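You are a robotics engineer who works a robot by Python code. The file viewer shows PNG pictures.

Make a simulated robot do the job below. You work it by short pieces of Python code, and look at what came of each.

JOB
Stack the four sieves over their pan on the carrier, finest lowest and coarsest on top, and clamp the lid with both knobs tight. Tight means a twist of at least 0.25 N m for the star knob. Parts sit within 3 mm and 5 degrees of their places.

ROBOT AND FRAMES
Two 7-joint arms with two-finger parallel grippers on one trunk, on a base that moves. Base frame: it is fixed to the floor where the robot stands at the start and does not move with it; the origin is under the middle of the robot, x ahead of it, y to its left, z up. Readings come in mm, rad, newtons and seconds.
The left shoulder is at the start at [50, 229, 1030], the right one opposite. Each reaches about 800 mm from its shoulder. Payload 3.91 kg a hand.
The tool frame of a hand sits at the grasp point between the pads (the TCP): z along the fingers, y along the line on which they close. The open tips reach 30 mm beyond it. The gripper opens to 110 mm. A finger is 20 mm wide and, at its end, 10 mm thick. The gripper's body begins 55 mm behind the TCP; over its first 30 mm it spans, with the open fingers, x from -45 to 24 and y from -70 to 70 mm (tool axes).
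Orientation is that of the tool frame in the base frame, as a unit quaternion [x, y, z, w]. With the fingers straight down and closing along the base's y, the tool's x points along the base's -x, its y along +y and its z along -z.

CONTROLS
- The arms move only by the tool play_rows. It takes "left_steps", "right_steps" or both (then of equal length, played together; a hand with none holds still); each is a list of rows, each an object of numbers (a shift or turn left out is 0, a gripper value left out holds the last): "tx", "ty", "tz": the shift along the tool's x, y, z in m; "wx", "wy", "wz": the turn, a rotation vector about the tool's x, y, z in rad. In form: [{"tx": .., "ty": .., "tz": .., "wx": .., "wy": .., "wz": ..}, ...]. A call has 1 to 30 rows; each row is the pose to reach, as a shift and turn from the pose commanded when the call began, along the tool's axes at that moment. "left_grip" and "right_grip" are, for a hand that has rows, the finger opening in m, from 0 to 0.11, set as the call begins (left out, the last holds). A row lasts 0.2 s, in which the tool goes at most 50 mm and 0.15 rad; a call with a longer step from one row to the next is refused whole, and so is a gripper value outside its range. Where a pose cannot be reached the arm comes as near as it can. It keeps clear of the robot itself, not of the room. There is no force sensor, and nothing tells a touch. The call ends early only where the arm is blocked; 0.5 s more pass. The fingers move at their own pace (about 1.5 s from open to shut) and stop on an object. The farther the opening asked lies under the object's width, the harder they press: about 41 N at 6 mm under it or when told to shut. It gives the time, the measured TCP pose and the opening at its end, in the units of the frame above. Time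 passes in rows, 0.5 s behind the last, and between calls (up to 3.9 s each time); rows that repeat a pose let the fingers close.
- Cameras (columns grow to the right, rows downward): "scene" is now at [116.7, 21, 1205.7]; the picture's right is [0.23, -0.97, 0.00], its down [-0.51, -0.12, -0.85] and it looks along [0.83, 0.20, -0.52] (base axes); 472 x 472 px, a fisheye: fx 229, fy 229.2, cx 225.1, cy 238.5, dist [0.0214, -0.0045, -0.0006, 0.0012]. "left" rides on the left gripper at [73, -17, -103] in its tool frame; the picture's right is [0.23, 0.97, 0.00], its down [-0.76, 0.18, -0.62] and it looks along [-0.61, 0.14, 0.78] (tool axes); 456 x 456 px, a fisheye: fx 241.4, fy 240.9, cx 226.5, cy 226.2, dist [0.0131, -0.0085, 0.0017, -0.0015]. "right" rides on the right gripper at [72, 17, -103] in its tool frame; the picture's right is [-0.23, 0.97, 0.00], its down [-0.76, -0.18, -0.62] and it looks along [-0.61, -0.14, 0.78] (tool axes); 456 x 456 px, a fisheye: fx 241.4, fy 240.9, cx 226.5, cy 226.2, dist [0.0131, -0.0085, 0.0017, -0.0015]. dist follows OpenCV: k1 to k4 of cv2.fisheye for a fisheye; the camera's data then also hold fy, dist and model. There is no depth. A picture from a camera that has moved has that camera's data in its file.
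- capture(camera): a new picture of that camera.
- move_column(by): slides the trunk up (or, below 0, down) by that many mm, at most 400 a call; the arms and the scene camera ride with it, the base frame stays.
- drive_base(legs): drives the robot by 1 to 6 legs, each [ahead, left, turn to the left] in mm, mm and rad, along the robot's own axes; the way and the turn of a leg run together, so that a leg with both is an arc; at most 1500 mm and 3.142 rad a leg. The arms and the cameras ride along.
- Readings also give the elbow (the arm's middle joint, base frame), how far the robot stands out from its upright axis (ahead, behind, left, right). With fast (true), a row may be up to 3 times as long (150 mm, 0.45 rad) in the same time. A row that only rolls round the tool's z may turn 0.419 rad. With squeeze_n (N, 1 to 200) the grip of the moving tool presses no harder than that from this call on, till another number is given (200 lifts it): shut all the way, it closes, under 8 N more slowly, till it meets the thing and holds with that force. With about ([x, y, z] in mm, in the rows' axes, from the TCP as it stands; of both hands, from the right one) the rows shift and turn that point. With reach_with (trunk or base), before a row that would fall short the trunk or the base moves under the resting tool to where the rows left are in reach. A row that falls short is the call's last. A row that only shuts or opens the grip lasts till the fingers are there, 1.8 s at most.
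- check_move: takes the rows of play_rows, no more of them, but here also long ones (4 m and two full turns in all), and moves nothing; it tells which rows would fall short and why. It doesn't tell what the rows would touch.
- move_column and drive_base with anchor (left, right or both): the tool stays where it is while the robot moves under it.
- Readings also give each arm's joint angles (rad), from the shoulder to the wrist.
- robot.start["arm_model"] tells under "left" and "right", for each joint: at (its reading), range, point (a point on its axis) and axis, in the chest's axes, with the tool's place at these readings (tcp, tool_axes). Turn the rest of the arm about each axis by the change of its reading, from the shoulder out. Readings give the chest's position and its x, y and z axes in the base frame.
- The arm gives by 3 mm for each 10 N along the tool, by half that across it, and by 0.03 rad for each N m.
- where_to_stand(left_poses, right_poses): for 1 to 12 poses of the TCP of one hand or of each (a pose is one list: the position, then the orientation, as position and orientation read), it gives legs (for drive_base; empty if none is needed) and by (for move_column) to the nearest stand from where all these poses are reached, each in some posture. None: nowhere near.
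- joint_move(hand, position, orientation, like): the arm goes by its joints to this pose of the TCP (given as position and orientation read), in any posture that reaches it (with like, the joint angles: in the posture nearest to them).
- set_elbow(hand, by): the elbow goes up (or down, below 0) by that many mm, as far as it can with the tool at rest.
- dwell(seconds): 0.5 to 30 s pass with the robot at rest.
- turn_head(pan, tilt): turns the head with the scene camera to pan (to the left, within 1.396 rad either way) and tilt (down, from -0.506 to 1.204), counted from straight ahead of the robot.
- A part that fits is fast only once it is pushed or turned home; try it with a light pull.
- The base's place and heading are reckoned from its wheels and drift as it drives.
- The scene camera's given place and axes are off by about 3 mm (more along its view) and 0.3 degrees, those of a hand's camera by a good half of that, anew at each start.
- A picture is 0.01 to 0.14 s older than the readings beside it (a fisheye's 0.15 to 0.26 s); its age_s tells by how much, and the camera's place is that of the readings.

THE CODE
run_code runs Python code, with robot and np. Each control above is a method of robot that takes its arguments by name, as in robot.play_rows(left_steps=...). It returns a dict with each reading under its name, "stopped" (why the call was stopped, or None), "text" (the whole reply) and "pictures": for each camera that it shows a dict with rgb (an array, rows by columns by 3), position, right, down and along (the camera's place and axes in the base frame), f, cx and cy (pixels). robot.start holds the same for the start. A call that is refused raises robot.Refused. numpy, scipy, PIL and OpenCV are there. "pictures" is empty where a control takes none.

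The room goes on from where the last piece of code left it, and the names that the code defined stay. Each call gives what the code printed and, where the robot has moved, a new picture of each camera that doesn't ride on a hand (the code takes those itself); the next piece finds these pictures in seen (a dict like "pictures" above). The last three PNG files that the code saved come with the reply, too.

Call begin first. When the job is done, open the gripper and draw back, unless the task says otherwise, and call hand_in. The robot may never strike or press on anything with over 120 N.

Request:
begin()

```text
The code runs in /workdir/runs/start0.
t: 0.0
left_position: [269.7, 389.1, 1075.7]
left_orientation: [0.0, 1.0, -0.001, 0.0]
left_opening: 110.1
left_joint angles: [0.429, 2.066, 0.11, 2.016, 2.25, -1.841, 0.457]
left_elbow: [5.0, 502.2, 1175.3]
right_position: [414.9, 36.4, 1156.6]
right_orientation: [0.0, 1.0, 0.0, 0.0]
right_opening: 110.1
right_joint angles: [2.178, -0.007, -1.379, 1.028, -1.1, 2.011, -1.937]
right_elbow: [300.1, -208.9, 1212.5]
trunk travel left (down, up): [-250.0, 253.0]
robot x, y, heading: [3.1, -5.2, -0.003]
stands out: [460.0, 295.0, 573.0, 295.0]
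chest position: [-0.6, -0.8, 1029.9]
chest axes: [[1.0, 0.0, 0.0], [0.0, 1.0, 0.0], [0.0, 0.0, 1.0]]
head pan, tilt: [0.236, 0.548]
at 0 s; pictures: scene
```

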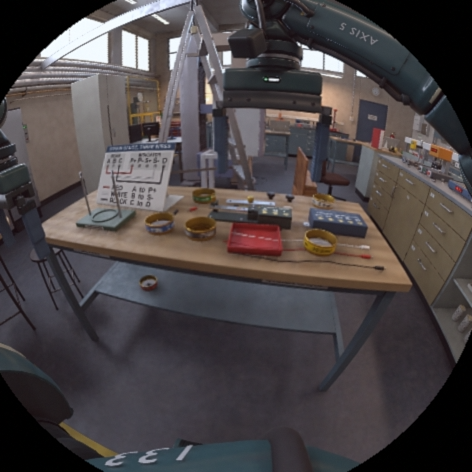

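```python
import numpy as np, cv2, json
from PIL import Image
s=robot.start
for k,v in s.items():
    if k not in('pictures','text'): print(k, v)
p=s['pictures']['scene']
print({k:v for k,v in p.items() if k!='rgb'})
im=Image.fromarray(p['rgb']).crop((30,120,430,320)).resize((1600,800),Image.LANCZOS); im.save('a.png')
```

```text
stopped None
t 0.0
left_position [269.7, 389.1, 1075.7]
left_orientation [0.0, 1.0, -0.001, 0.0]
left_opening 110.1
left_joint angles [0.429, 2.066, 0.11, 2.016, 2.25, -1.841, 0.457]
left_elbow [5.0, 502.2, 1175.3]
right_position [414.9, 36.4, 1156.6]
right_orientation [0.0, 1.0, 0.0, 0.0]
right_opening 110.1
right_joint angles [2.178, -0.007, -1.379, 1.028, -1.1, 2.011, -1.937]
right_elbow [300.1, -208.9, 1212.5]
trunk travel left (down, up) [-250.0, 253.0]
robot x, y, heading [3.1, -5.2, -0.003]
stands out [460.0, 295.0, 573.0, 295.0]
chest position [-0.6, -0.8, 1029.9]
chest axes [[1.0, 0.0, 0.0], [0.0, 1.0, 0.0], [0.0, 0.0, 1.0]]
head pan, tilt [0.236, 0.548]
arm_model {'left': {'at': [0.42883, 2.06577, 0.11065, 2.01533, 2.25043, -1.84115, 0.45763], 'range': [[-1.15192, 2.96706], [-0.40143, 2.56563], [-2.56563, 2.56563], [0.03491, 2.51327], [-2.86234, 2.86234], [-2.00713, 2.00713], [-3.00197, 3.00197]], 'point': [[50.0, 164.6, 0.0], [50.0, 229.0, 0.0], [31.6, 310.8, 40.2], [6.0, 500.7, 144.0], [92.9, 475.3, 181.7], [269.2, 388.4, 236.2], [269.3, 388.4, 181.2]], 'axis': [[0.0, -1.0, 0.0], [0.9095, 0.0, 0.4158], [0.1975, -0.88, -0.432], [0.4641, 0.4721, -0.7495], [-0.8645, 0.4259, -0.267], [-0.4419, -0.8971, -0.0002], [-0.0001, -0.0002, 1.0]], 'slides': [False, False, False, False, False, False, False], 'tcp': [269.3, 388.5, 46.2], 'tool_axes': [[-1.0, 0.0001, -0.0001], [0.0001, 1.0, 0.0002], [0.0001, 0.0002, -1.0]]}, 'right': {'at': [2.17835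, -0.00785, -1.37846, 1.02835, -1.10043, 2.00992, -1.93749], 'range': [[-1.15192, 2.96706], [-0.40143, 2.56563], [-2.56563, 2.56563], [0.03491, 2.51327], [-2.86234, 2.86234], [-2.00713, 2.00713], [-3.00197, 3.00197]], 'point': [[50.0, -164.6, 0.0], [50.0, -229.0, 0.0], [126.4, -228.3, 53.1], [302.2, -207.0, 180.0], [348.7, -135.9, 229.1], [415.0, 36.5, 315.8], [415.0, 36.5, 260.8]], 'axis': [[0.0, -1.0, 0.0], [0.5709, 0.0, -0.821], [0.821, 0.0078, 0.5709], [-0.5592, -0.1911, 0.8067], [0.325, 0.8447, 0.4253], [-0.9333, 0.3591, 0.0], [0.0, 0.0001, -1.0]], 'slides': [False, False, False, False, False, False, False], 'tcp': [415.0, 36.5, 125.8], 'tool_axes': [[-1.0, 0.0005, 0.0], [0.0005, 1.0, 0.0001], [0.0, 0.0001, -1.0]]}}
{'position': array([ 116.7,   21. , 1205.7]), 'right': array([ 0.2338, -0.9723,  0.    ]), 'down': array([-0.5073, -0.122 , -0.8531]), 'along': array([ 0.8295,  0.1995, -0.5217]), 'f': 229.0, 'cx': 225.1, 'cy': 238.5, 'fy': 229.2, 'dist': array([ 0.0214, -0.0045, -0.0006,  0.0012]), 'model': 'fisheye', 'age_s': 0.24}
at 0 s; pictures: a.png
```

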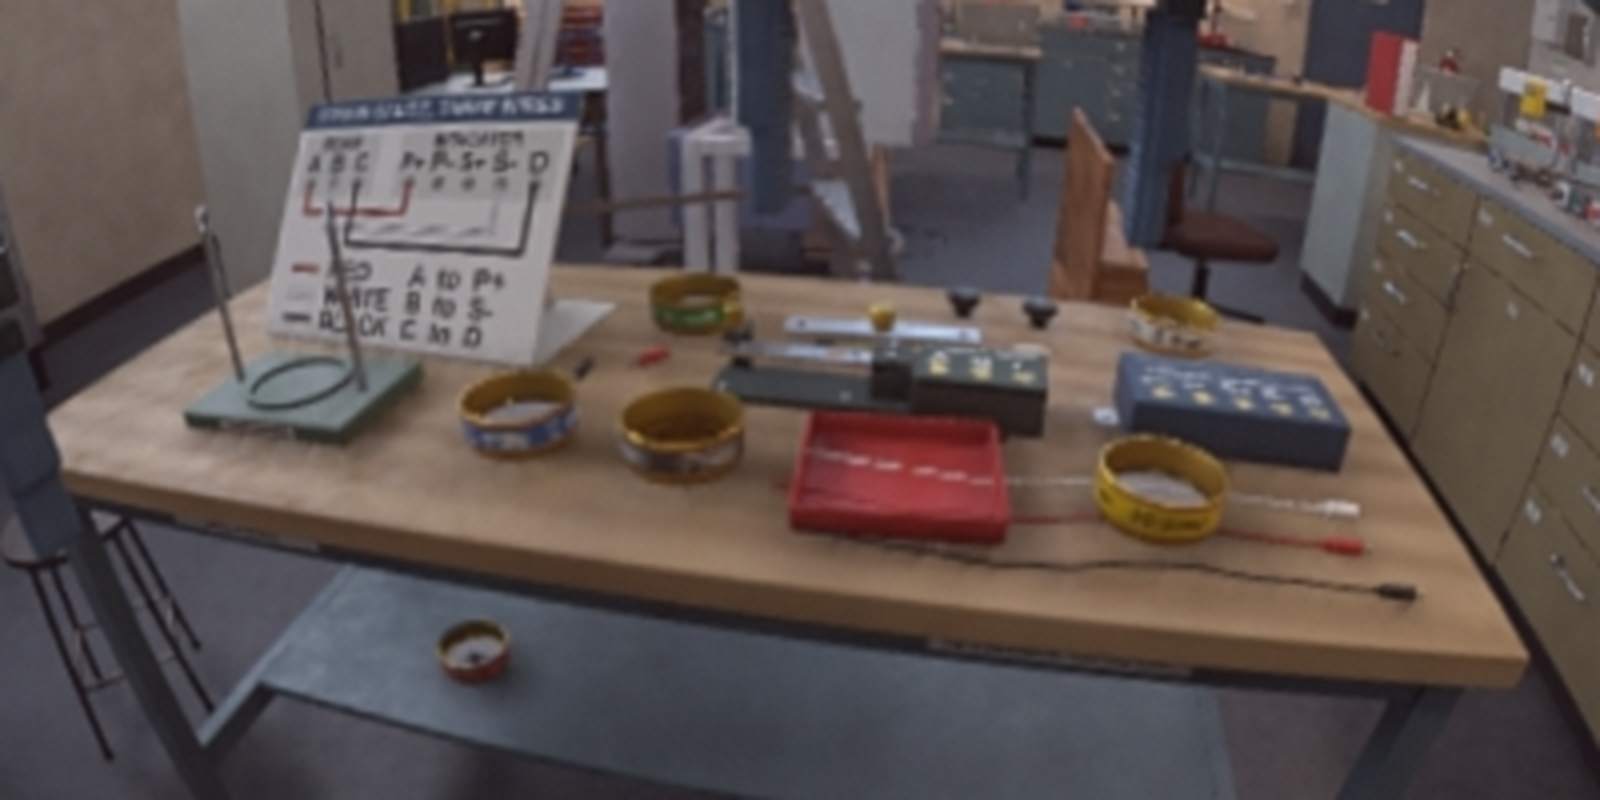

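```python
from scipy.spatial.transform import Rotation as Rot
from scipy.optimize import least_squares
def ray(p,u,v):
    K=np.array([[p['f'],0,p['cx']],[0,p.get('fy',p['f']),p['cy']],[0,0,1.]])
    x=(u-K[0,2])/K[0,0]; y=(v-K[1,2])/K[1,1]
    td=np.hypot(x,y); k=p['dist']; th=td
    for _ in range(20):
        f=th*(1+k[0]*th**2+k[1]*th**4+k[2]*th**6+k[3]*th**8)-td
        df=1+3*k[0]*th**2+5*k[1]*th**4+7*k[2]*th**6+9*k[3]*th**8
        th-=f/df
    s=np.sin(th)/td if td>1e-9 else 1
    d=p['right']*x*s+p['down']*y*s+p['along']*np.cos(th)
    return d/np.linalg.norm(d)
def proj(p,X):
    X=np.atleast_2d(np.array(X,float))-p['position']
    a=X@p['right'];b=X@p['down'];c=X@p['along']
    r=np.hypot(a,b); th=np.arctan2(r,c);k=p['dist']
    td=th*(1+k[0]*th**2+k[1]*th**4+k[2]*th**6+k[3]*th**8)
    r=np.maximum(r,1e-9)
    return np.stack([p['cx']+p['f']*td*a/r,p['cy']+p.get('fy',p['f'])*td*b/r],1)
def onz(p,u,v,z):
    d=ray(p,u,v); return p['position']+d*(z-p['position'][2])/d[2]
def tri(obs):
    A=np.zeros((3,3));b=np.zeros(3)
    for p,u,v in obs:
        d=ray(p,u,v);M=np.eye(3)-np.outer(d,d);A+=M;b+=M@p['position']
    X=np.linalg.solve(A,b)
    return X,[np.round(proj(p,X)[0]-[u,v],1) for p,u,v in obs]
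def cap(c):
    r=robot.capture(camera=c); global last; last=r
    return r['pictures'][c]
def save(p,name,box=None,scale=2,grid=False):
    im=Image.fromarray(p['rgb'] if isinstance(p,dict) else p)
    if box is None: box=(0,0,im.width,im.height)
    im=im.crop(box); im=im.resize((int(im.width*scale),int(im.height*scale)),Image.BICUBIC)
    if grid:
        from PIL import ImageDraw
        d=ImageDraw.Draw(im)
        for x in range((box[0]//grid+1)*grid,box[2],grid):
            X=(x+.5-box[0])*scale; d.line([(X,0),(X,8)],fill=(255,255,0)); d.text((X+2,8),str(x),fill=(255,255,0))
        for y in range((box[1]//grid+1)*grid,box[3],grid):
            Y=(y+.5-box[1])*scale; d.line([(0,Y),(8,Y)],fill=(255,255,0)); d.text((10,Y-4),str(y),fill=(255,255,0))
    im.save(name)
P0=robot.start['pictures']['scene']
L0=cap('left');R0=cap('right')
save(L0,'l.png');save(R0,'r.png')
print({k:v for k,v in last.items() if k!='pictures'})
print({k:v for k,v in R0.items() if k!='rgb'})
for z in (700,750,800,850):
    print(z,[np.round(onz(P0,u,v,z)) for u,v in [(411,285),(45,237),(360,204),(105,218),(200,230)]])
```

```text
{'stopped': None, 'text': 'taken', 'taken': ''}
{'position': array([ 341.9,   53.6, 1258.7]), 'right': array([2.280e-01, 9.736e-01, 4.000e-04]), 'down': array([ 0.7607, -0.1785,  0.6241]), 'along': array([ 0.6078, -0.142 , -0.7813]), 'f': 241.4, 'cx': 226.5, 'cy': 226.2, 'fy': 240.9, 'dist': array([ 0.0131, -0.0085,  0.0017, -0.0015]), 'model': 'fisheye', 'age_s': 0.215}
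700 [array([ 755., -559.,  700.]), array([ 710., 1159.,  700.]), array([1559., -556.,  700.]), array([977., 912., 700.]), array([966., 342., 700.])]
750 [array([ 692., -502.,  750.]), array([ 651., 1046.,  750.]), array([1416., -499.,  750.]), array([892., 824., 750.]), array([882., 310., 750.])]
800 [array([ 629., -445.,  800.]), array([592., 934., 800.]), array([1273., -442.,  800.]), array([807., 736., 800.]), array([798., 279., 800.])]
850 [array([ 566., -387.,  850.]), array([534., 821., 850.]), array([1131., -385.,  850.]), array([722., 648., 850.]), array([714., 247., 850.])]
at 0 s; pictures: l.png, r.png
```

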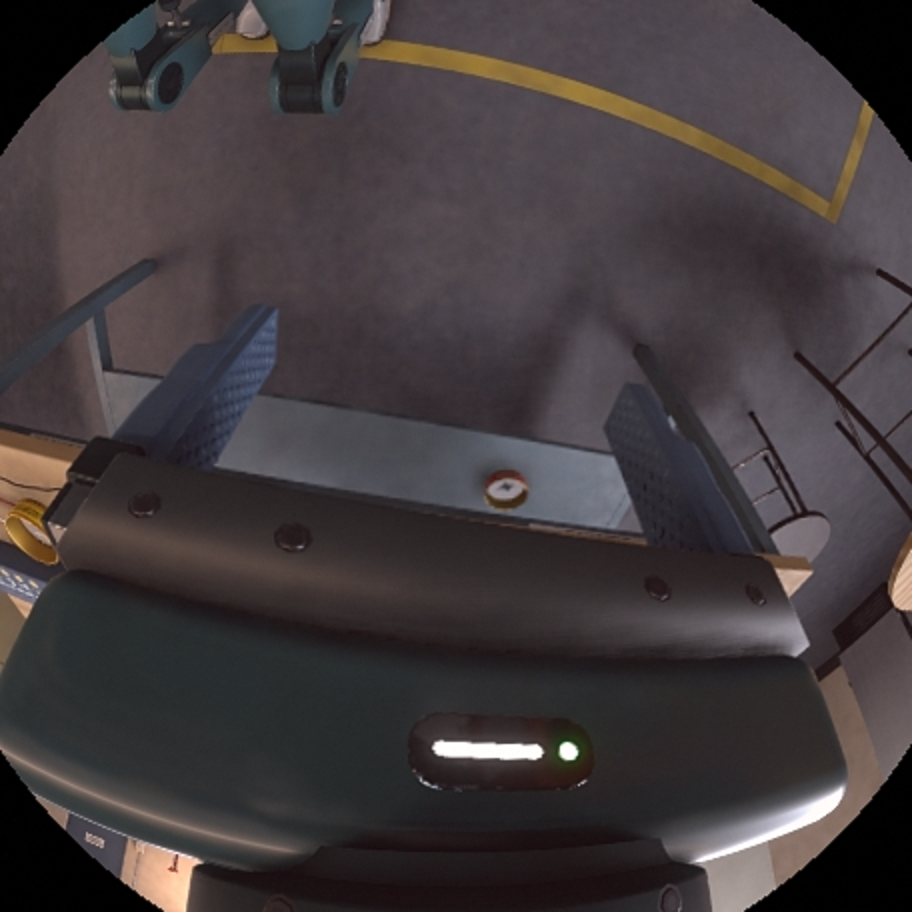

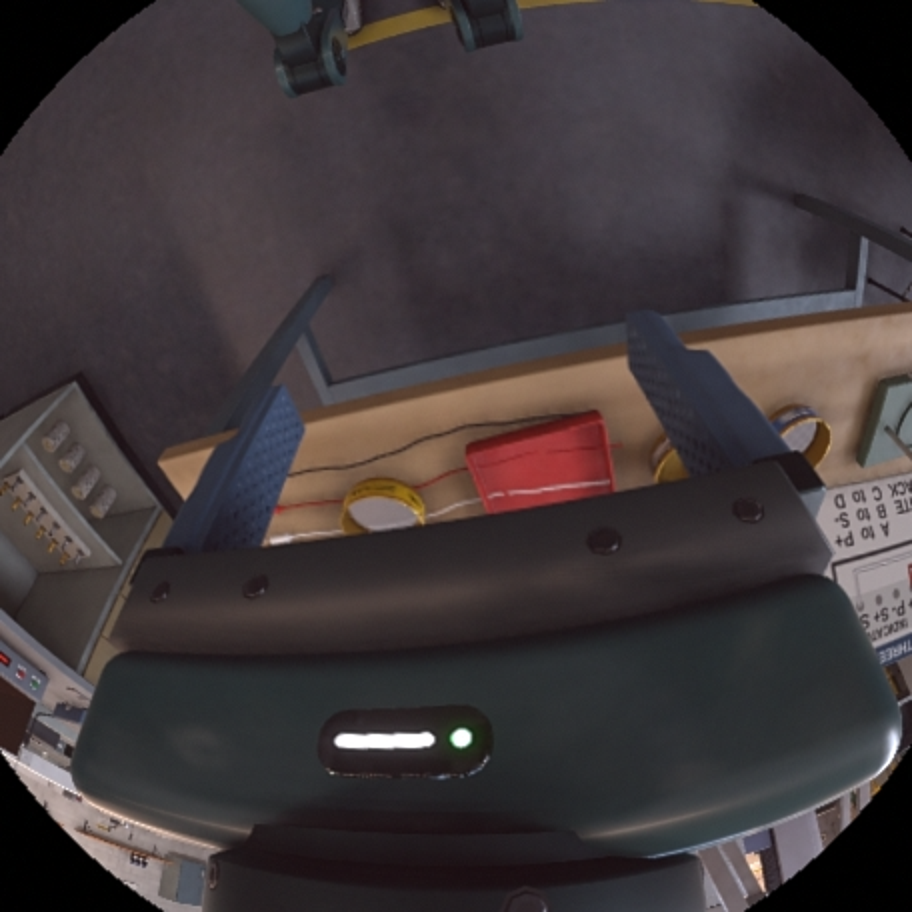

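```python
print(tri([(P0,411.5,285),(R0,80,229)]))
print(tri([(P0,320,236.5),(R0,191.5,259)]))
print(tri([(P0,148.5,281),(L0,253,245)]))
print(tri([(P0,281.5,252),(R0,233.5,223)]))
print(tri([(P0,228,248),(R0,299,206)]))
save(P0,'a.png',(30,140,250,320),6,20);save(P0,'b.png',(200,140,420,320),6,20)
```

```text
(array([ 608.50035479, -424.03444528,  813.36560536]), [array([-1.4,  0.7]), array([-1.5,  0.9])])
(array([ 719.01197612, -121.11651873,  873.97607796]), [array([-1. ,  0.2]), array([-1.2,  0.6])])
(array([935.53682985, 673.27672965, 337.67085854]), [array([-0.,  0.]), array([-0. ,  0.1])])
(array([663.18779629,  -8.92716316, 839.85375253]), [array([-1.2,  0.1]), array([-1.5,  0.6])])
(array([648.78771184, 140.92390631, 840.38709019]), [array([-0.2, -0. ]), array([-0.2,  0.1])])
at 0 s; pictures: a.png, b.png
```

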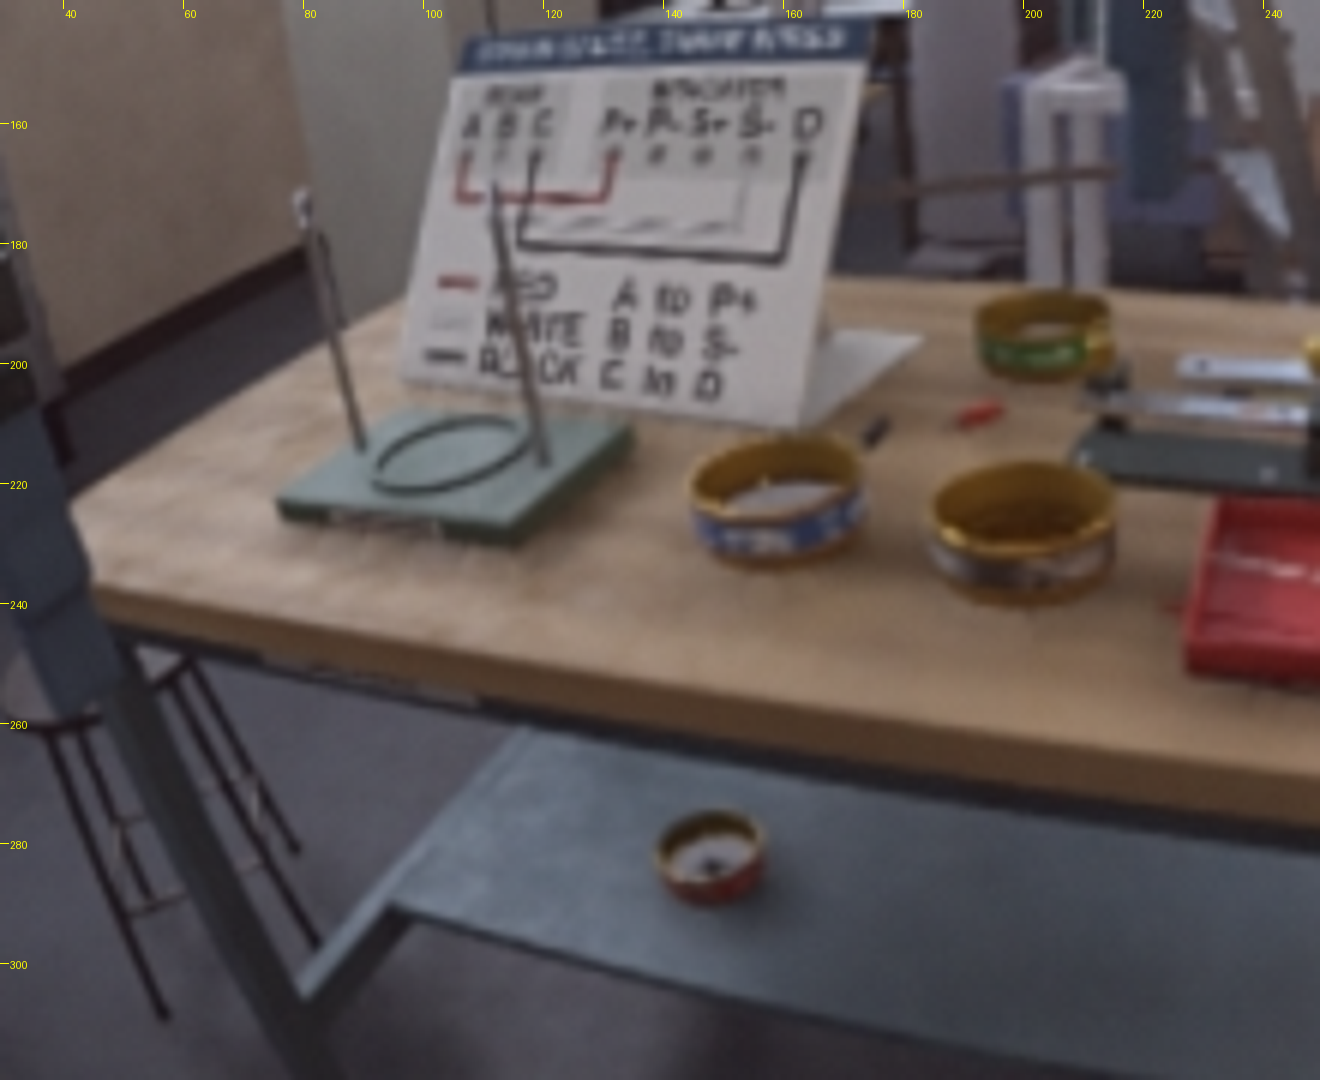

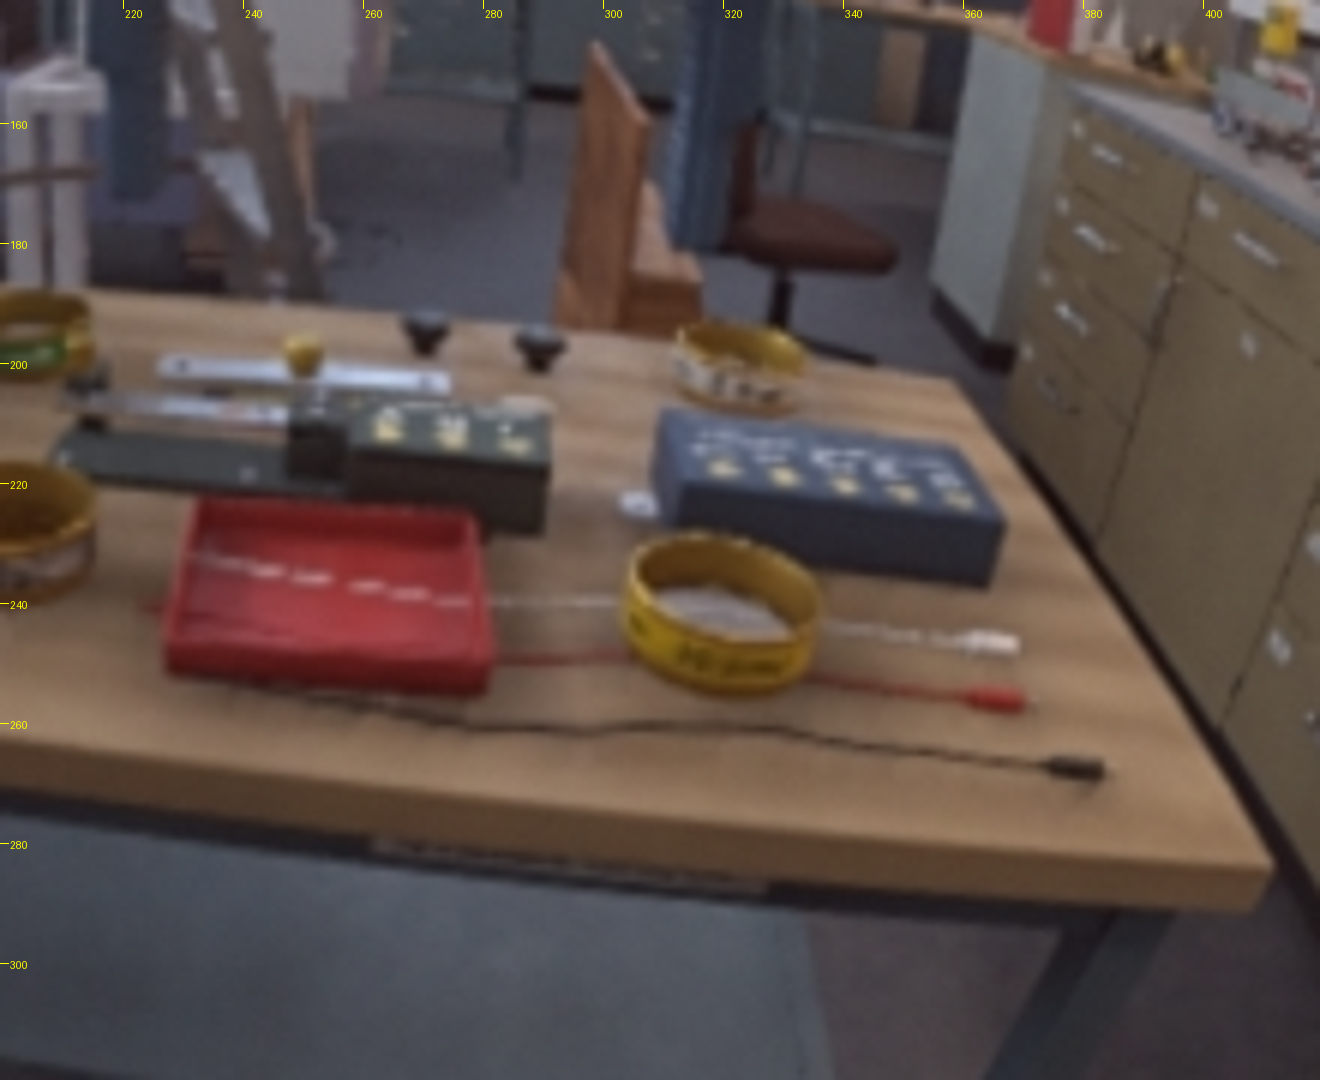

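```python
for n,(u,v,z) in dict(c1=(411,283,820),c2=(358,203,820),c3=(45,237,820),c4=(100,188,820),carrier=(104.5,215,840),rod1=(89.5,215,840),rod2=(120,217,840),blue=(159,219,860),pan=(200,224,860),green=(203,192,860),white=(323,197,860),yellow=(320,236,860),lid=(250,202,840),k1=(270.5,198,820),k2=(289,201,820),tray=(253,240,820),sign1=(97,203,820),sign2=(163,211,820),sign3=(183,196,820)).items():
    print(n,np.round(onz(P0,u,v,z)))
r=robot.turn_head(pan=0.0,tilt=1.1); print(r['text']); A=r['pictures'].get('scene') or cap('scene'); save(A,'a.png')
r=robot.turn_head(pan=1.2,tilt=0.7); A=cap('scene'); save(A,'b.png')
r=robot.turn_head(pan=-1.2,tilt=0.7); A=cap('scene'); save(A,'c.png')
```

```text
c1 [ 613. -426.  820.]
c2 [1227. -411.  820.]
c3 [569. 889. 820.]
c4 [1125. 1049.  820.]
carrier [762. 689. 840.]
rod1 [750. 769. 840.]
rod2 [759. 601. 840.]
blue [739. 407. 860.]
pan [735. 253. 860.]
green [1027.  341.  860.]
white [1122. -195.  860.]
yellow [ 750. -131.  860.]
lid [1008.  128.  840.]
k1 [1133.   47.  820.]
k2 [1121.  -41.  820.]
tray [742.  79. 820.]
sign1 [913. 878. 820.]
sign2 [883. 471. 820.]
sign3 [1061.  455.  820.]
t: 1.4
left_position: [269.7, 389.0, 1075.7]
left_orientation: [0.0, 1.0, -0.001, 0.0]
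left_opening: 110.1
left_joint angles: [0.429, 2.066, 0.11, 2.016, 2.25, -1.841, 0.457]
left_elbow: [5.0, 502.2, 1175.3]
right_position: [414.9, 36.4, 1156.6]
right_orientation: [0.0, 1.0, 0.0, 0.0]
right_opening: 110.1
right_joint angles: [2.178, -0.007, -1.379, 1.028, -1.101, 2.011, -1.937]
right_elbow: [300.1, -208.9, 1212.5]
trunk travel left (down, up): [-250.0, 253.0]
robot x, y, heading: [3.1, -5.2, -0.003]
stands out: [460.0, 295.0, 573.0, 295.0]
chest position: [-0.6, -0.8, 1029.9]
chest axes: [[1.0, 0.0, 0.0], [0.0, 1.0, 0.0], [0.0, 0.0, 1.0]]
head pan, tilt: [0.0, 1.101]
at 6 s; pictures: scene, a.png, b.png, c.png
```

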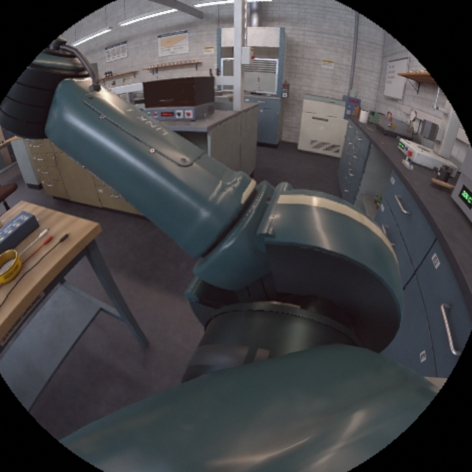

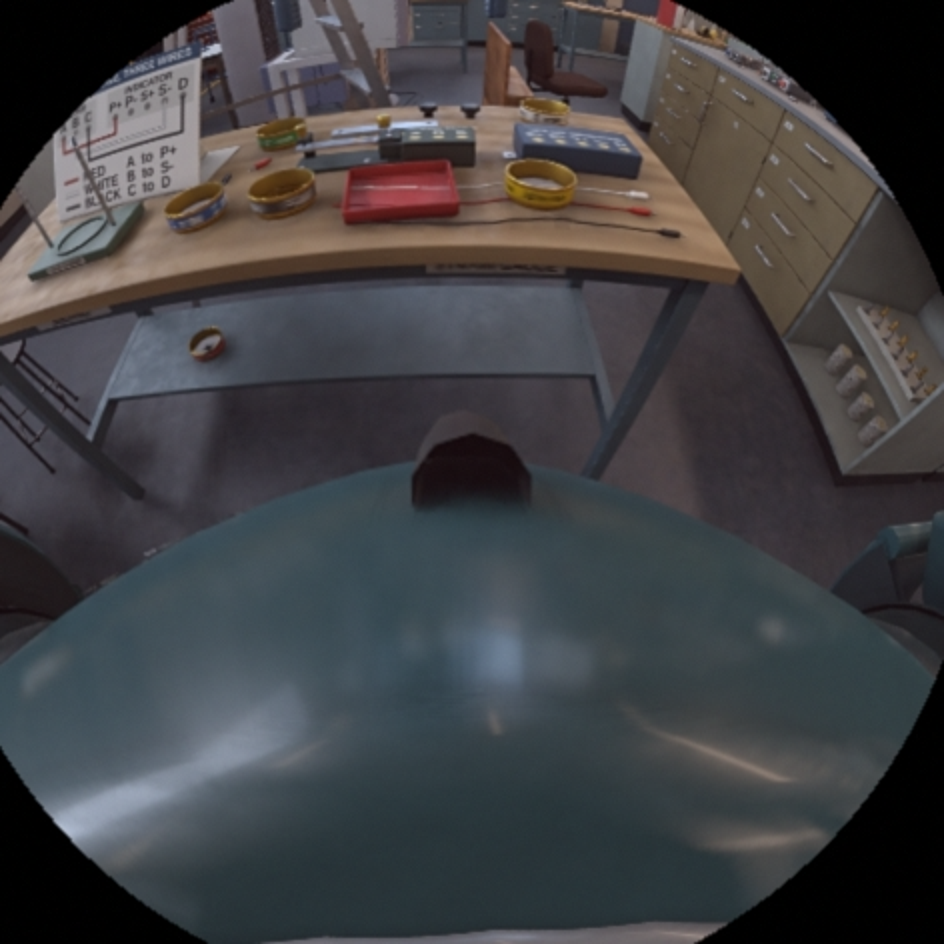

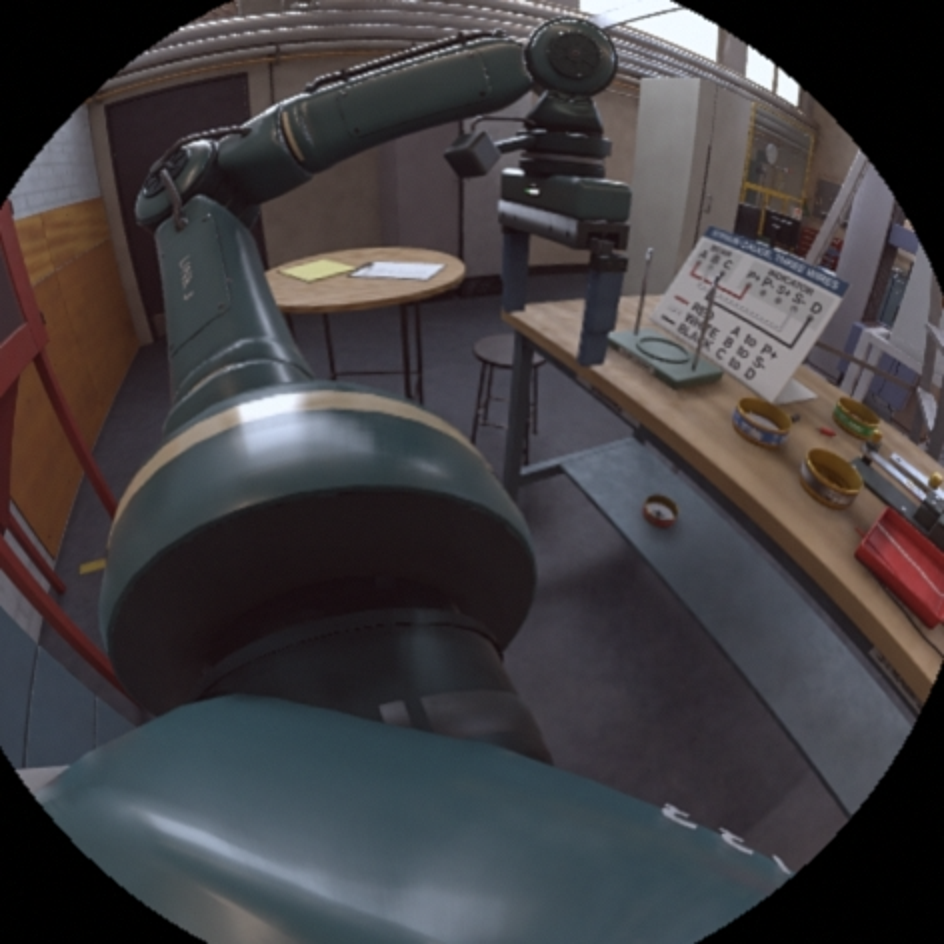

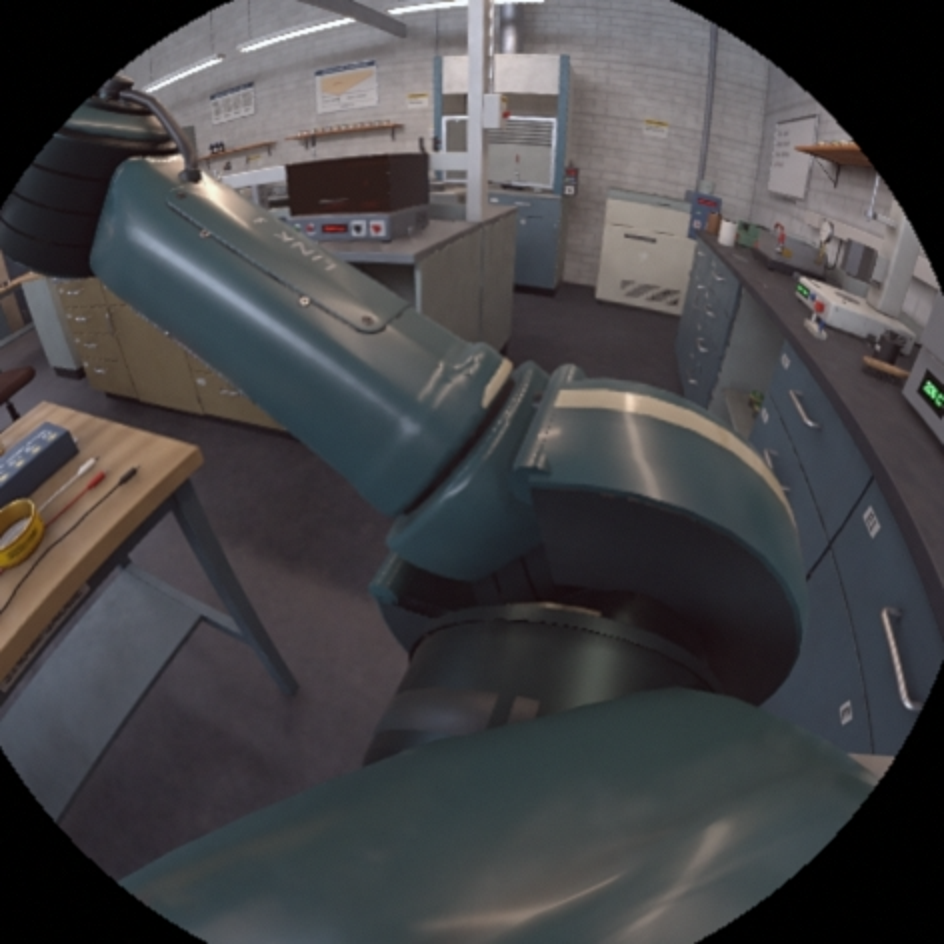

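```python
ST=dict(robot.start); ST.update({k:v for k,v in r.items() if k!='pictures'})
CMD={}
def upd(r):
    ST.update({k:v for k,v in r.items() if k!='pictures'})
    if r.get('stopped'): print('STOPPED:',r['stopped'])
    return r
def pose(h): return np.array(ST[h+'_position'],float),Rot.from_quat(ST[h+'_orientation'])
def sync(h=None):
    for k in ([h] if h else ['left','right']): CMD[k]=pose(k)
sync()
DOWN=Rot.from_quat([0,1,0,0])
def ori(yaw=0,pitch=0,roll=0):
    # yaw deg about base z; pitch>0: fingers lean forward (away along the yaw heading); roll about heading
    return Rot.from_euler('z',yaw,degrees=True)*Rot.from_euler('x',roll,degrees=True)*Rot.from_euler('y',-pitch,degrees=True)*DOWN
def rows_for(h,wps,step=30,astep=0.12):
    p0,R0_=CMD[h]; rows=[]; pa,Ra=p0,R0_
    for pb,Rb in wps:
        pb=np.array(pb,float); rv=(Ra.inv()*Rb).as_rotvec()
        n=max(1,int(np.ceil(max(np.linalg.norm(pb-pa)/step,np.linalg.norm(rv)/astep)-1e-6)))
        for i in range(1,n+1):
            rows.append((pa+(pb-pa)*i/n,Ra*Rot.from_rotvec(rv*i/n)))
        pa,Ra=pb,Rb
    return rows
def rel(base,rows):
    p0,R0_=base;out=[]
    for p,R in rows:
        t=R0_.inv().apply(p-p0)/1000; w=(R0_.inv()*R).as_rotvec()
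        out.append(dict(tx=t[0],ty=t[1],tz=t[2],wx=w[0],wy=w[1],wz=w[2]))
    return [{k:float(v) for k,v in o.items()} for o in out]
def show(h):
    p,R=pose(h); e=(CMD[h][1].inv()*R).as_rotvec()
    print(h,'pos',p,'err',np.round(p-CMD[h][0],1),'roterr',np.round(e,3),'open',ST[h+'_opening'],'q',ST[h+'_joint angles'],'elb',ST[h+'_elbow'],'chest',ST['chest position'],'t',ST['t'])
def play(h,rows,grip=None,verbose=True,**kw):
    ok=True
    while rows:
        ch=rows[:30]
        # keep the turn of a chunk under 2.5 rad
        for i,(p,R) in enumerate(ch):
            if (CMD[h][1].inv()*R).magnitude()>2.6: ch=ch[:i];break
        rows=rows[len(ch):]
        a={h+'_steps':rel(CMD[h],ch)}
        if grip is not None: a[h+'_grip']=grip/1000; grip=None
        r=upd(robot.play_rows(**a,**kw))
        CMD[h]=ch[-1]
        txt=r['text']
        extra=[l for l in txt.split('\n') if not any(l.startswith(k) for k in('t:','left_','right_','trunk travel','robot x','stands out','chest','head pan'))]
        if extra: print('TXT',extra)
        if r.get('stopped') or np.linalg.norm(pose(h)[0]-CMD[h][0])>15:
            print('fell short; target',ch[-1][0]); sync(h); ok=False; break
    if verbose: show(h)
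    return ok
def go(h,p=None,R=None,grip=None,step=30,astep=0.12,hold=0,verbose=True,**kw):
    p=CMD[h][0] if p is None else np.array(p,float); R=CMD[h][1] if R is None else R
    rows=rows_for(h,[(p,R)],step,astep); rows+= [rows[-1]]*hold
    return play(h,rows,grip,verbose,**kw)
def chk(h,wps):
    r=robot.check_move(**{h+'_steps':rel(CMD[h],rows_for(h,wps,150,0.4))}); print(r['text']); return r
upd(robot.turn_head(pan=0.2,tilt=0.6))
chk('left',[([330,389,1076],ori(0,-60))])
```

```text
left hand would fall short: row 3 (row 3: joint 2, 6 at its end (1 is at the shoulder); short by 22.0 mm and 0.349 rad; the last pose is in reach with the trunk moved by 50.0 mm; with reach_with the robot looks for a place from which the rows are in reach)
at 8 s; pictures: scene
```

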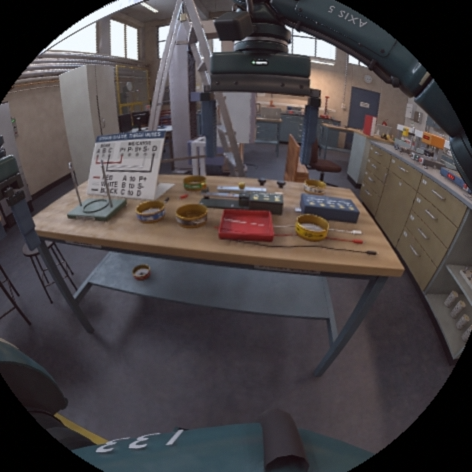

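```python
chk('left',[([330,389,1076],ori(-125))])
go('left',[330,389,1076],ori(-125))
A=cap('left'); save(A,'a.png',grid=20)
```

```text
every row is in reach
TXT ["left joints allow a turn about the tool's z of: [1.396, -5.061]"]
left pos [ 330.   389.3 1076.1] err [0.  0.3 0.1] roterr [ 0.005 -0.002  0.001] open 110.1 q [0.002, 2.037, 0.464, 1.843, 2.166, -1.845, -1.714] elb [69.2, 501.1, 1175.5] chest [0.2, 0.1, 1028.2] t 12.0
at 12 s; pictures: scene, a.png
```

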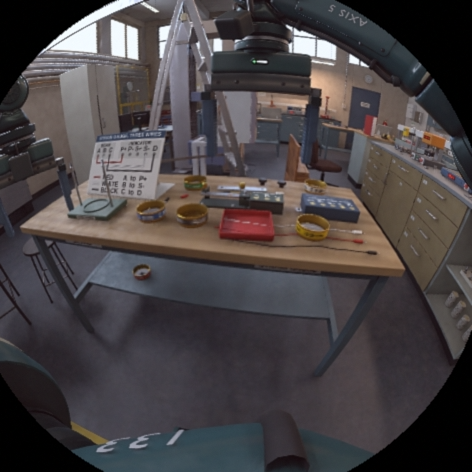

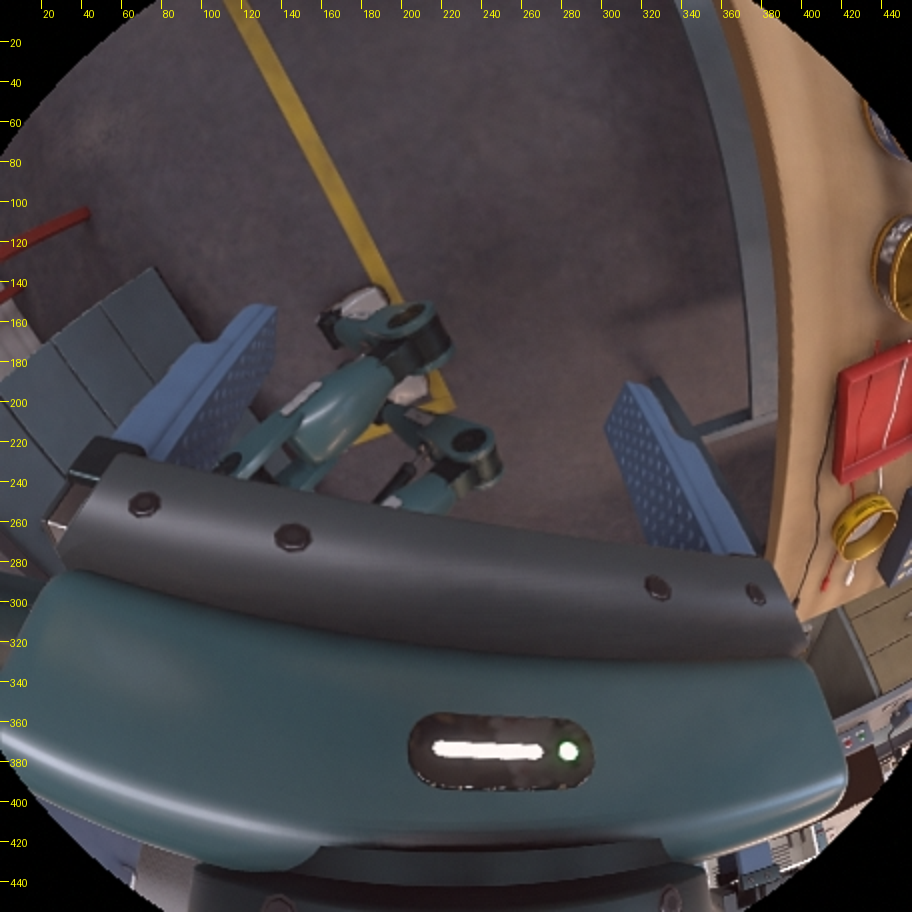

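```python
go('left',[330,389,1076],ori(0))
chk('right',[([380,-300,1120],ori(0))])
go('right',[380,-300,1120],ori(0))
upd(robot.move_column(by=240)); sync(); show('left'); show('right')
upd(robot.turn_head(pan=0.15,tilt=0.65))
P1=cap('scene'); save(P1,'a.png',(30,140,250,320),6,20);save(P1,'b.png',(200,140,420,320),6,20)
print(P1['position'])
```

```text
TXT ["left joints allow a turn about the tool's z of: [3.491, -2.793]"]
left pos [ 329.7  388.8 1076.2] err [-0.3 -0.2  0.2] roterr [-0.004  0.002  0.002] open 110.1 q [0.148, 2.307, 0.117, 1.85, 2.347, -1.613, 0.283] elb [38.0, 455.0, 1240.6] chest [-0.2, -0.1, 1030.1] t 16.2
every row is in reach
TXT ["right joints allow a turn about the tool's z of: [5.585, -0.524]"]
right pos [ 380.  -300.1 1117.5] err [ 0.  -0.1 -2.5] roterr [-0.002  0.     0.   ] open 110.1 q [2.522, 0.96, -1.909, 1.676, -0.984, 1.963, -2.4] elb [168.9, -471.9, 1182.2] chest [0.8, -0.4, 1031.1] t 19.1
left pos [ 329.5  388.1 1316.8] err [0. 0. 0.] roterr [0. 0. 0.] open 110.1 q [0.148, 2.307, 0.122, 1.843, 2.347, -1.621, 0.278] elb [40.1, 457.4, 1477.7] chest [0.3, 0.7, 1266.9] t 22.5
right pos [ 380.5 -299.  1358.2] err [0. 0. 0.] roterr [0. 0. 0.] open 110.1 q [2.527, 0.953, -1.915, 1.669, -0.981, 1.965, -2.402] elb [167.6, -469.5, 1421.9] chest [0.3, 0.7, 1266.9] t 22.5
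[ 115.1   13.  1433.8]
at 24 s; pictures: scene, a.png, b.png
```

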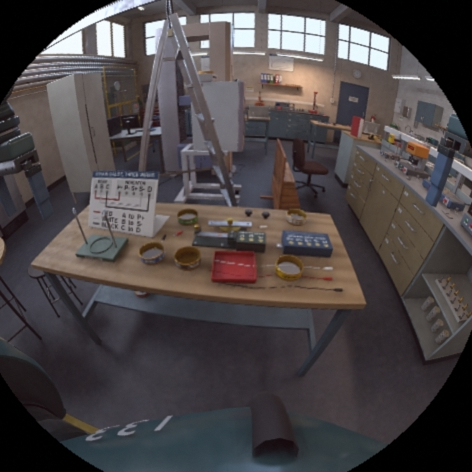

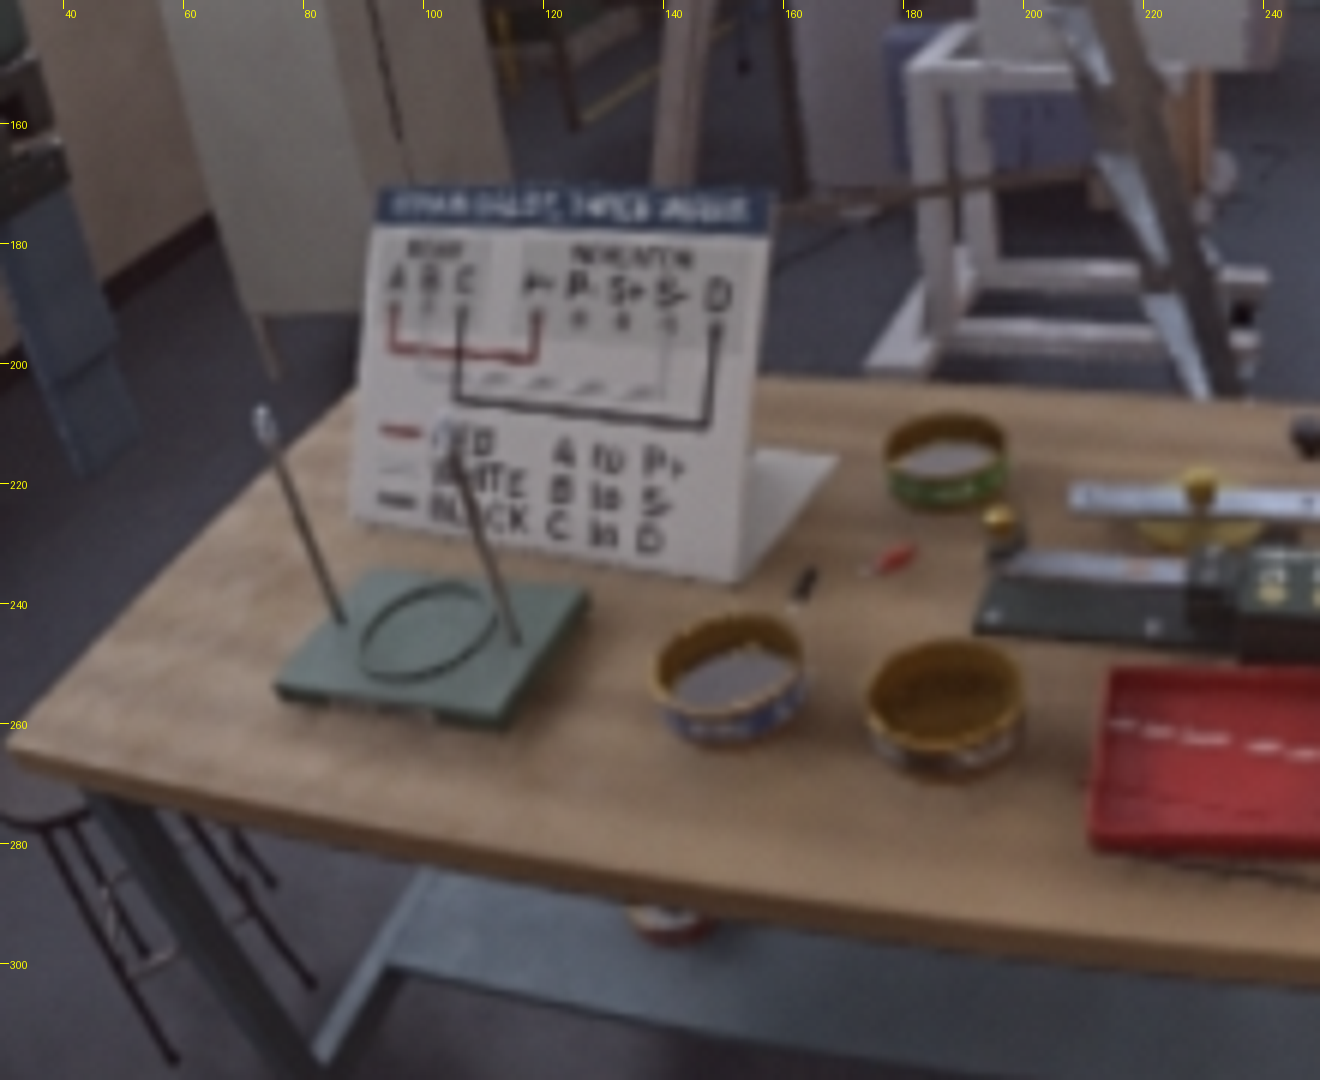

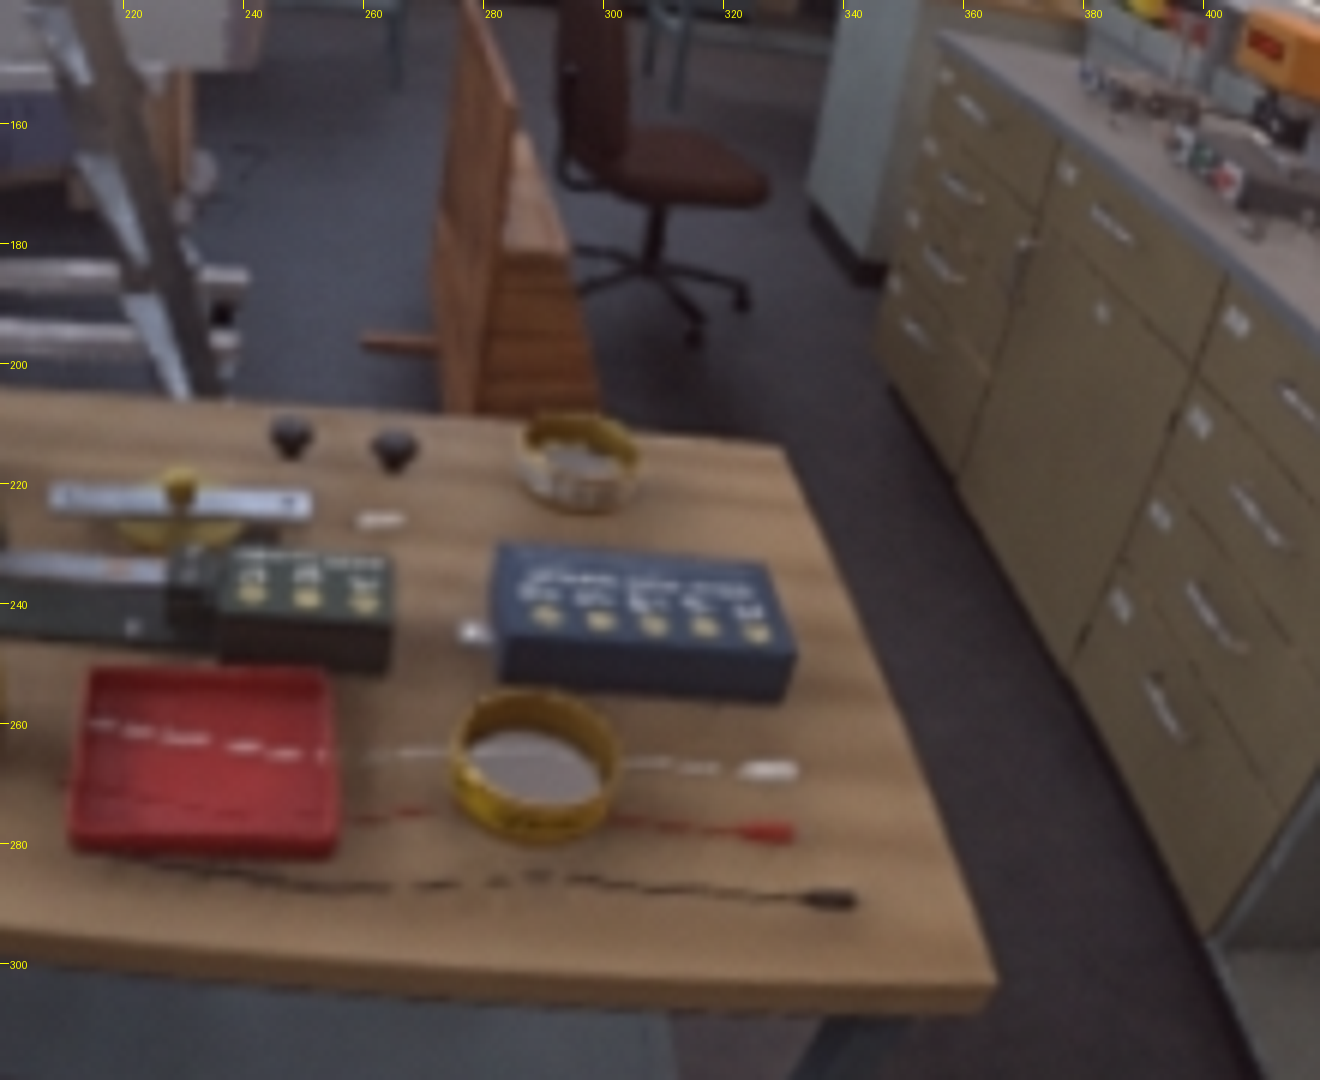

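```python
pts=dict(cFR=((411.5,283),(365.3,303)),cBR=((358,203),(329.5,214)),rodL=((80,171),(73,207)),rodLb=((89.5,214.5),(86,243)),rodRb=((120,216.7),(115.3,246.5)),
carFL=((76,222.5),(75.8,253.5)),carFR=((114.5,226.5),(112.5,257.5)),lidknob=((250,198),(229.3,220)),k1=((270.3,194),(248,211.5)),k2=((289.3,197),(265,213.5)),
white=((322.5,197),(296,214.5)),green=((203.2,192),(187,213.5)),blue=((158.5,219),(150.3,248.5)),pan=((199.7,224),(186.7,255.3)),yellow=((319.5,236.5),(288.7,265.3)),signTR=((175,141.5),(158.5,171.5)),signBR=((162.5,210.5),(152,236.5)))
for n,(a,b) in pts.items():
    X,e=tri([(P0,*a),(P1,*b)]); print(n,np.round(X),e)
q=[0,1,0,0]
for X in ([1130,47,850],[1020,128,880],[1120,-195,850]):
    print(robot.where_to_stand(right_poses=[X+q])['text'])
```

```text
cFR [ 602. -419.  828.] [array([0.1, 0.1]), array([-0.1, -0.1])]
cBR [1224. -410.  821.] [array([-0., -0.]), array([0., 0.])]
rodL [ 760.  775. 1033.] [array([ 0., -0.]), array([-0.,  0.])]
rodLb [756. 776. 839.] [array([-0.1,  0. ]), array([ 0.1, -0. ])]
rodRb [751. 594. 846.] [array([-0., -0.]), array([ 0., -0.])]
carFL [672. 776. 843.] [array([ 0., -0.]), array([-0.,  0.])]
carFR [691. 578. 836.] [array([ 0.1, -0. ]), array([-0.1,  0.1])]
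lidknob [1007.  129.  859.] [array([-0., -0.]), array([0., 0.])]
k1 [1128.   49.  842.] [array([ 0., -0.]), array([-0.,  0.])]
k2 [1133.  -40.  836.] [array([-0.2, -0. ]), array([0.1, 0. ])]
white [1096. -189.  868.] [array([0.4, 0.1]), array([-0.3, -0.1])]
green [1043.  345.  854.] [array([ 0., -0.]), array([-0.,  0.])]
blue [768. 427. 843.] [array([ 0., -0.]), array([-0.,  0.])]
pan [736. 255. 859.] [array([-0.1, -0. ]), array([0.1, 0. ])]
yellow [ 722. -125.  873.] [array([0.5, 0.1]), array([-0.4, -0.1])]
signTR [1005.  448. 1089.] [array([ 0.2, -0. ]), array([-0.2,  0. ])]
signBR [864. 462. 831.] [array([-0.1, -0. ]), array([ 0.1, -0. ])]
legs: [[375.0, 75.0, 0.0], [0.0, 0.0, 1.047]]
by: -200.0
legs: [[375.0, 225.0, 0.0], [0.0, 0.0, 0.524]]
by: -200.0
legs: [[375.0, -75.0, 0.0], [0.0, 0.0, 1.047]]
by: -200.0
at 24 s; pictures: scene
```

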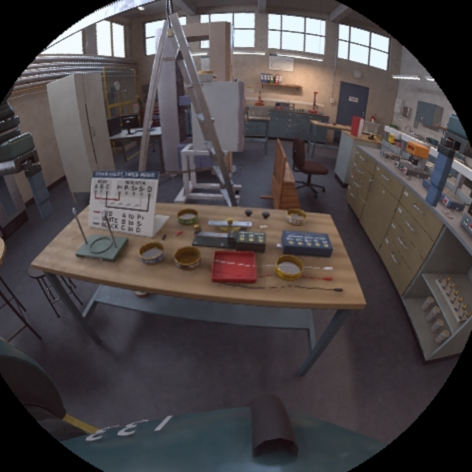

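```python
r=upd(robot.drive_base(legs=[[240,100,0]])); print(r['text']); sync()
upd(robot.turn_head(pan=0.15,tilt=0.85))
P2=cap('scene'); save(P2,'a.png',(20,120,240,320),6,20);save(P2,'b.png',(200,120,420,320),6,20)
```

```text
t: 25.9
left_position: [573.3, 484.2, 1315.8]
left_orientation: [0.003, 1.0, 0.003, 0.0]
left_opening: 110.1
left_joint angles: [0.148, 2.307, 0.124, 1.843, 2.347, -1.621, 0.278]
left_elbow: [284.1, 556.0, 1475.8]
right_position: [623.8, -202.5, 1359.1]
right_orientation: [0.002, 1.0, -0.001, -0.001]
right_opening: 110.1
right_joint angles: [2.529, 0.953, -1.915, 1.667, -0.981, 1.967, -2.402]
right_elbow: [409.5, -371.5, 1421.8]
trunk travel left (down, up): [-487.0, 16.0]
robot x, y, heading: [243.1, 98.4, 0.005]
stands out: [428.0, 295.0, 527.0, 540.0]
chest position: [242.6, 98.5, 1266.5]
chest axes: [[1.0, -0.0023, 0.0004], [0.0023, 1.0, 0.0001], [-0.0004, -0.0001, 1.0]]
head pan, tilt: [0.15, 0.649]
at 27 s; pictures: scene, a.png, b.png
```

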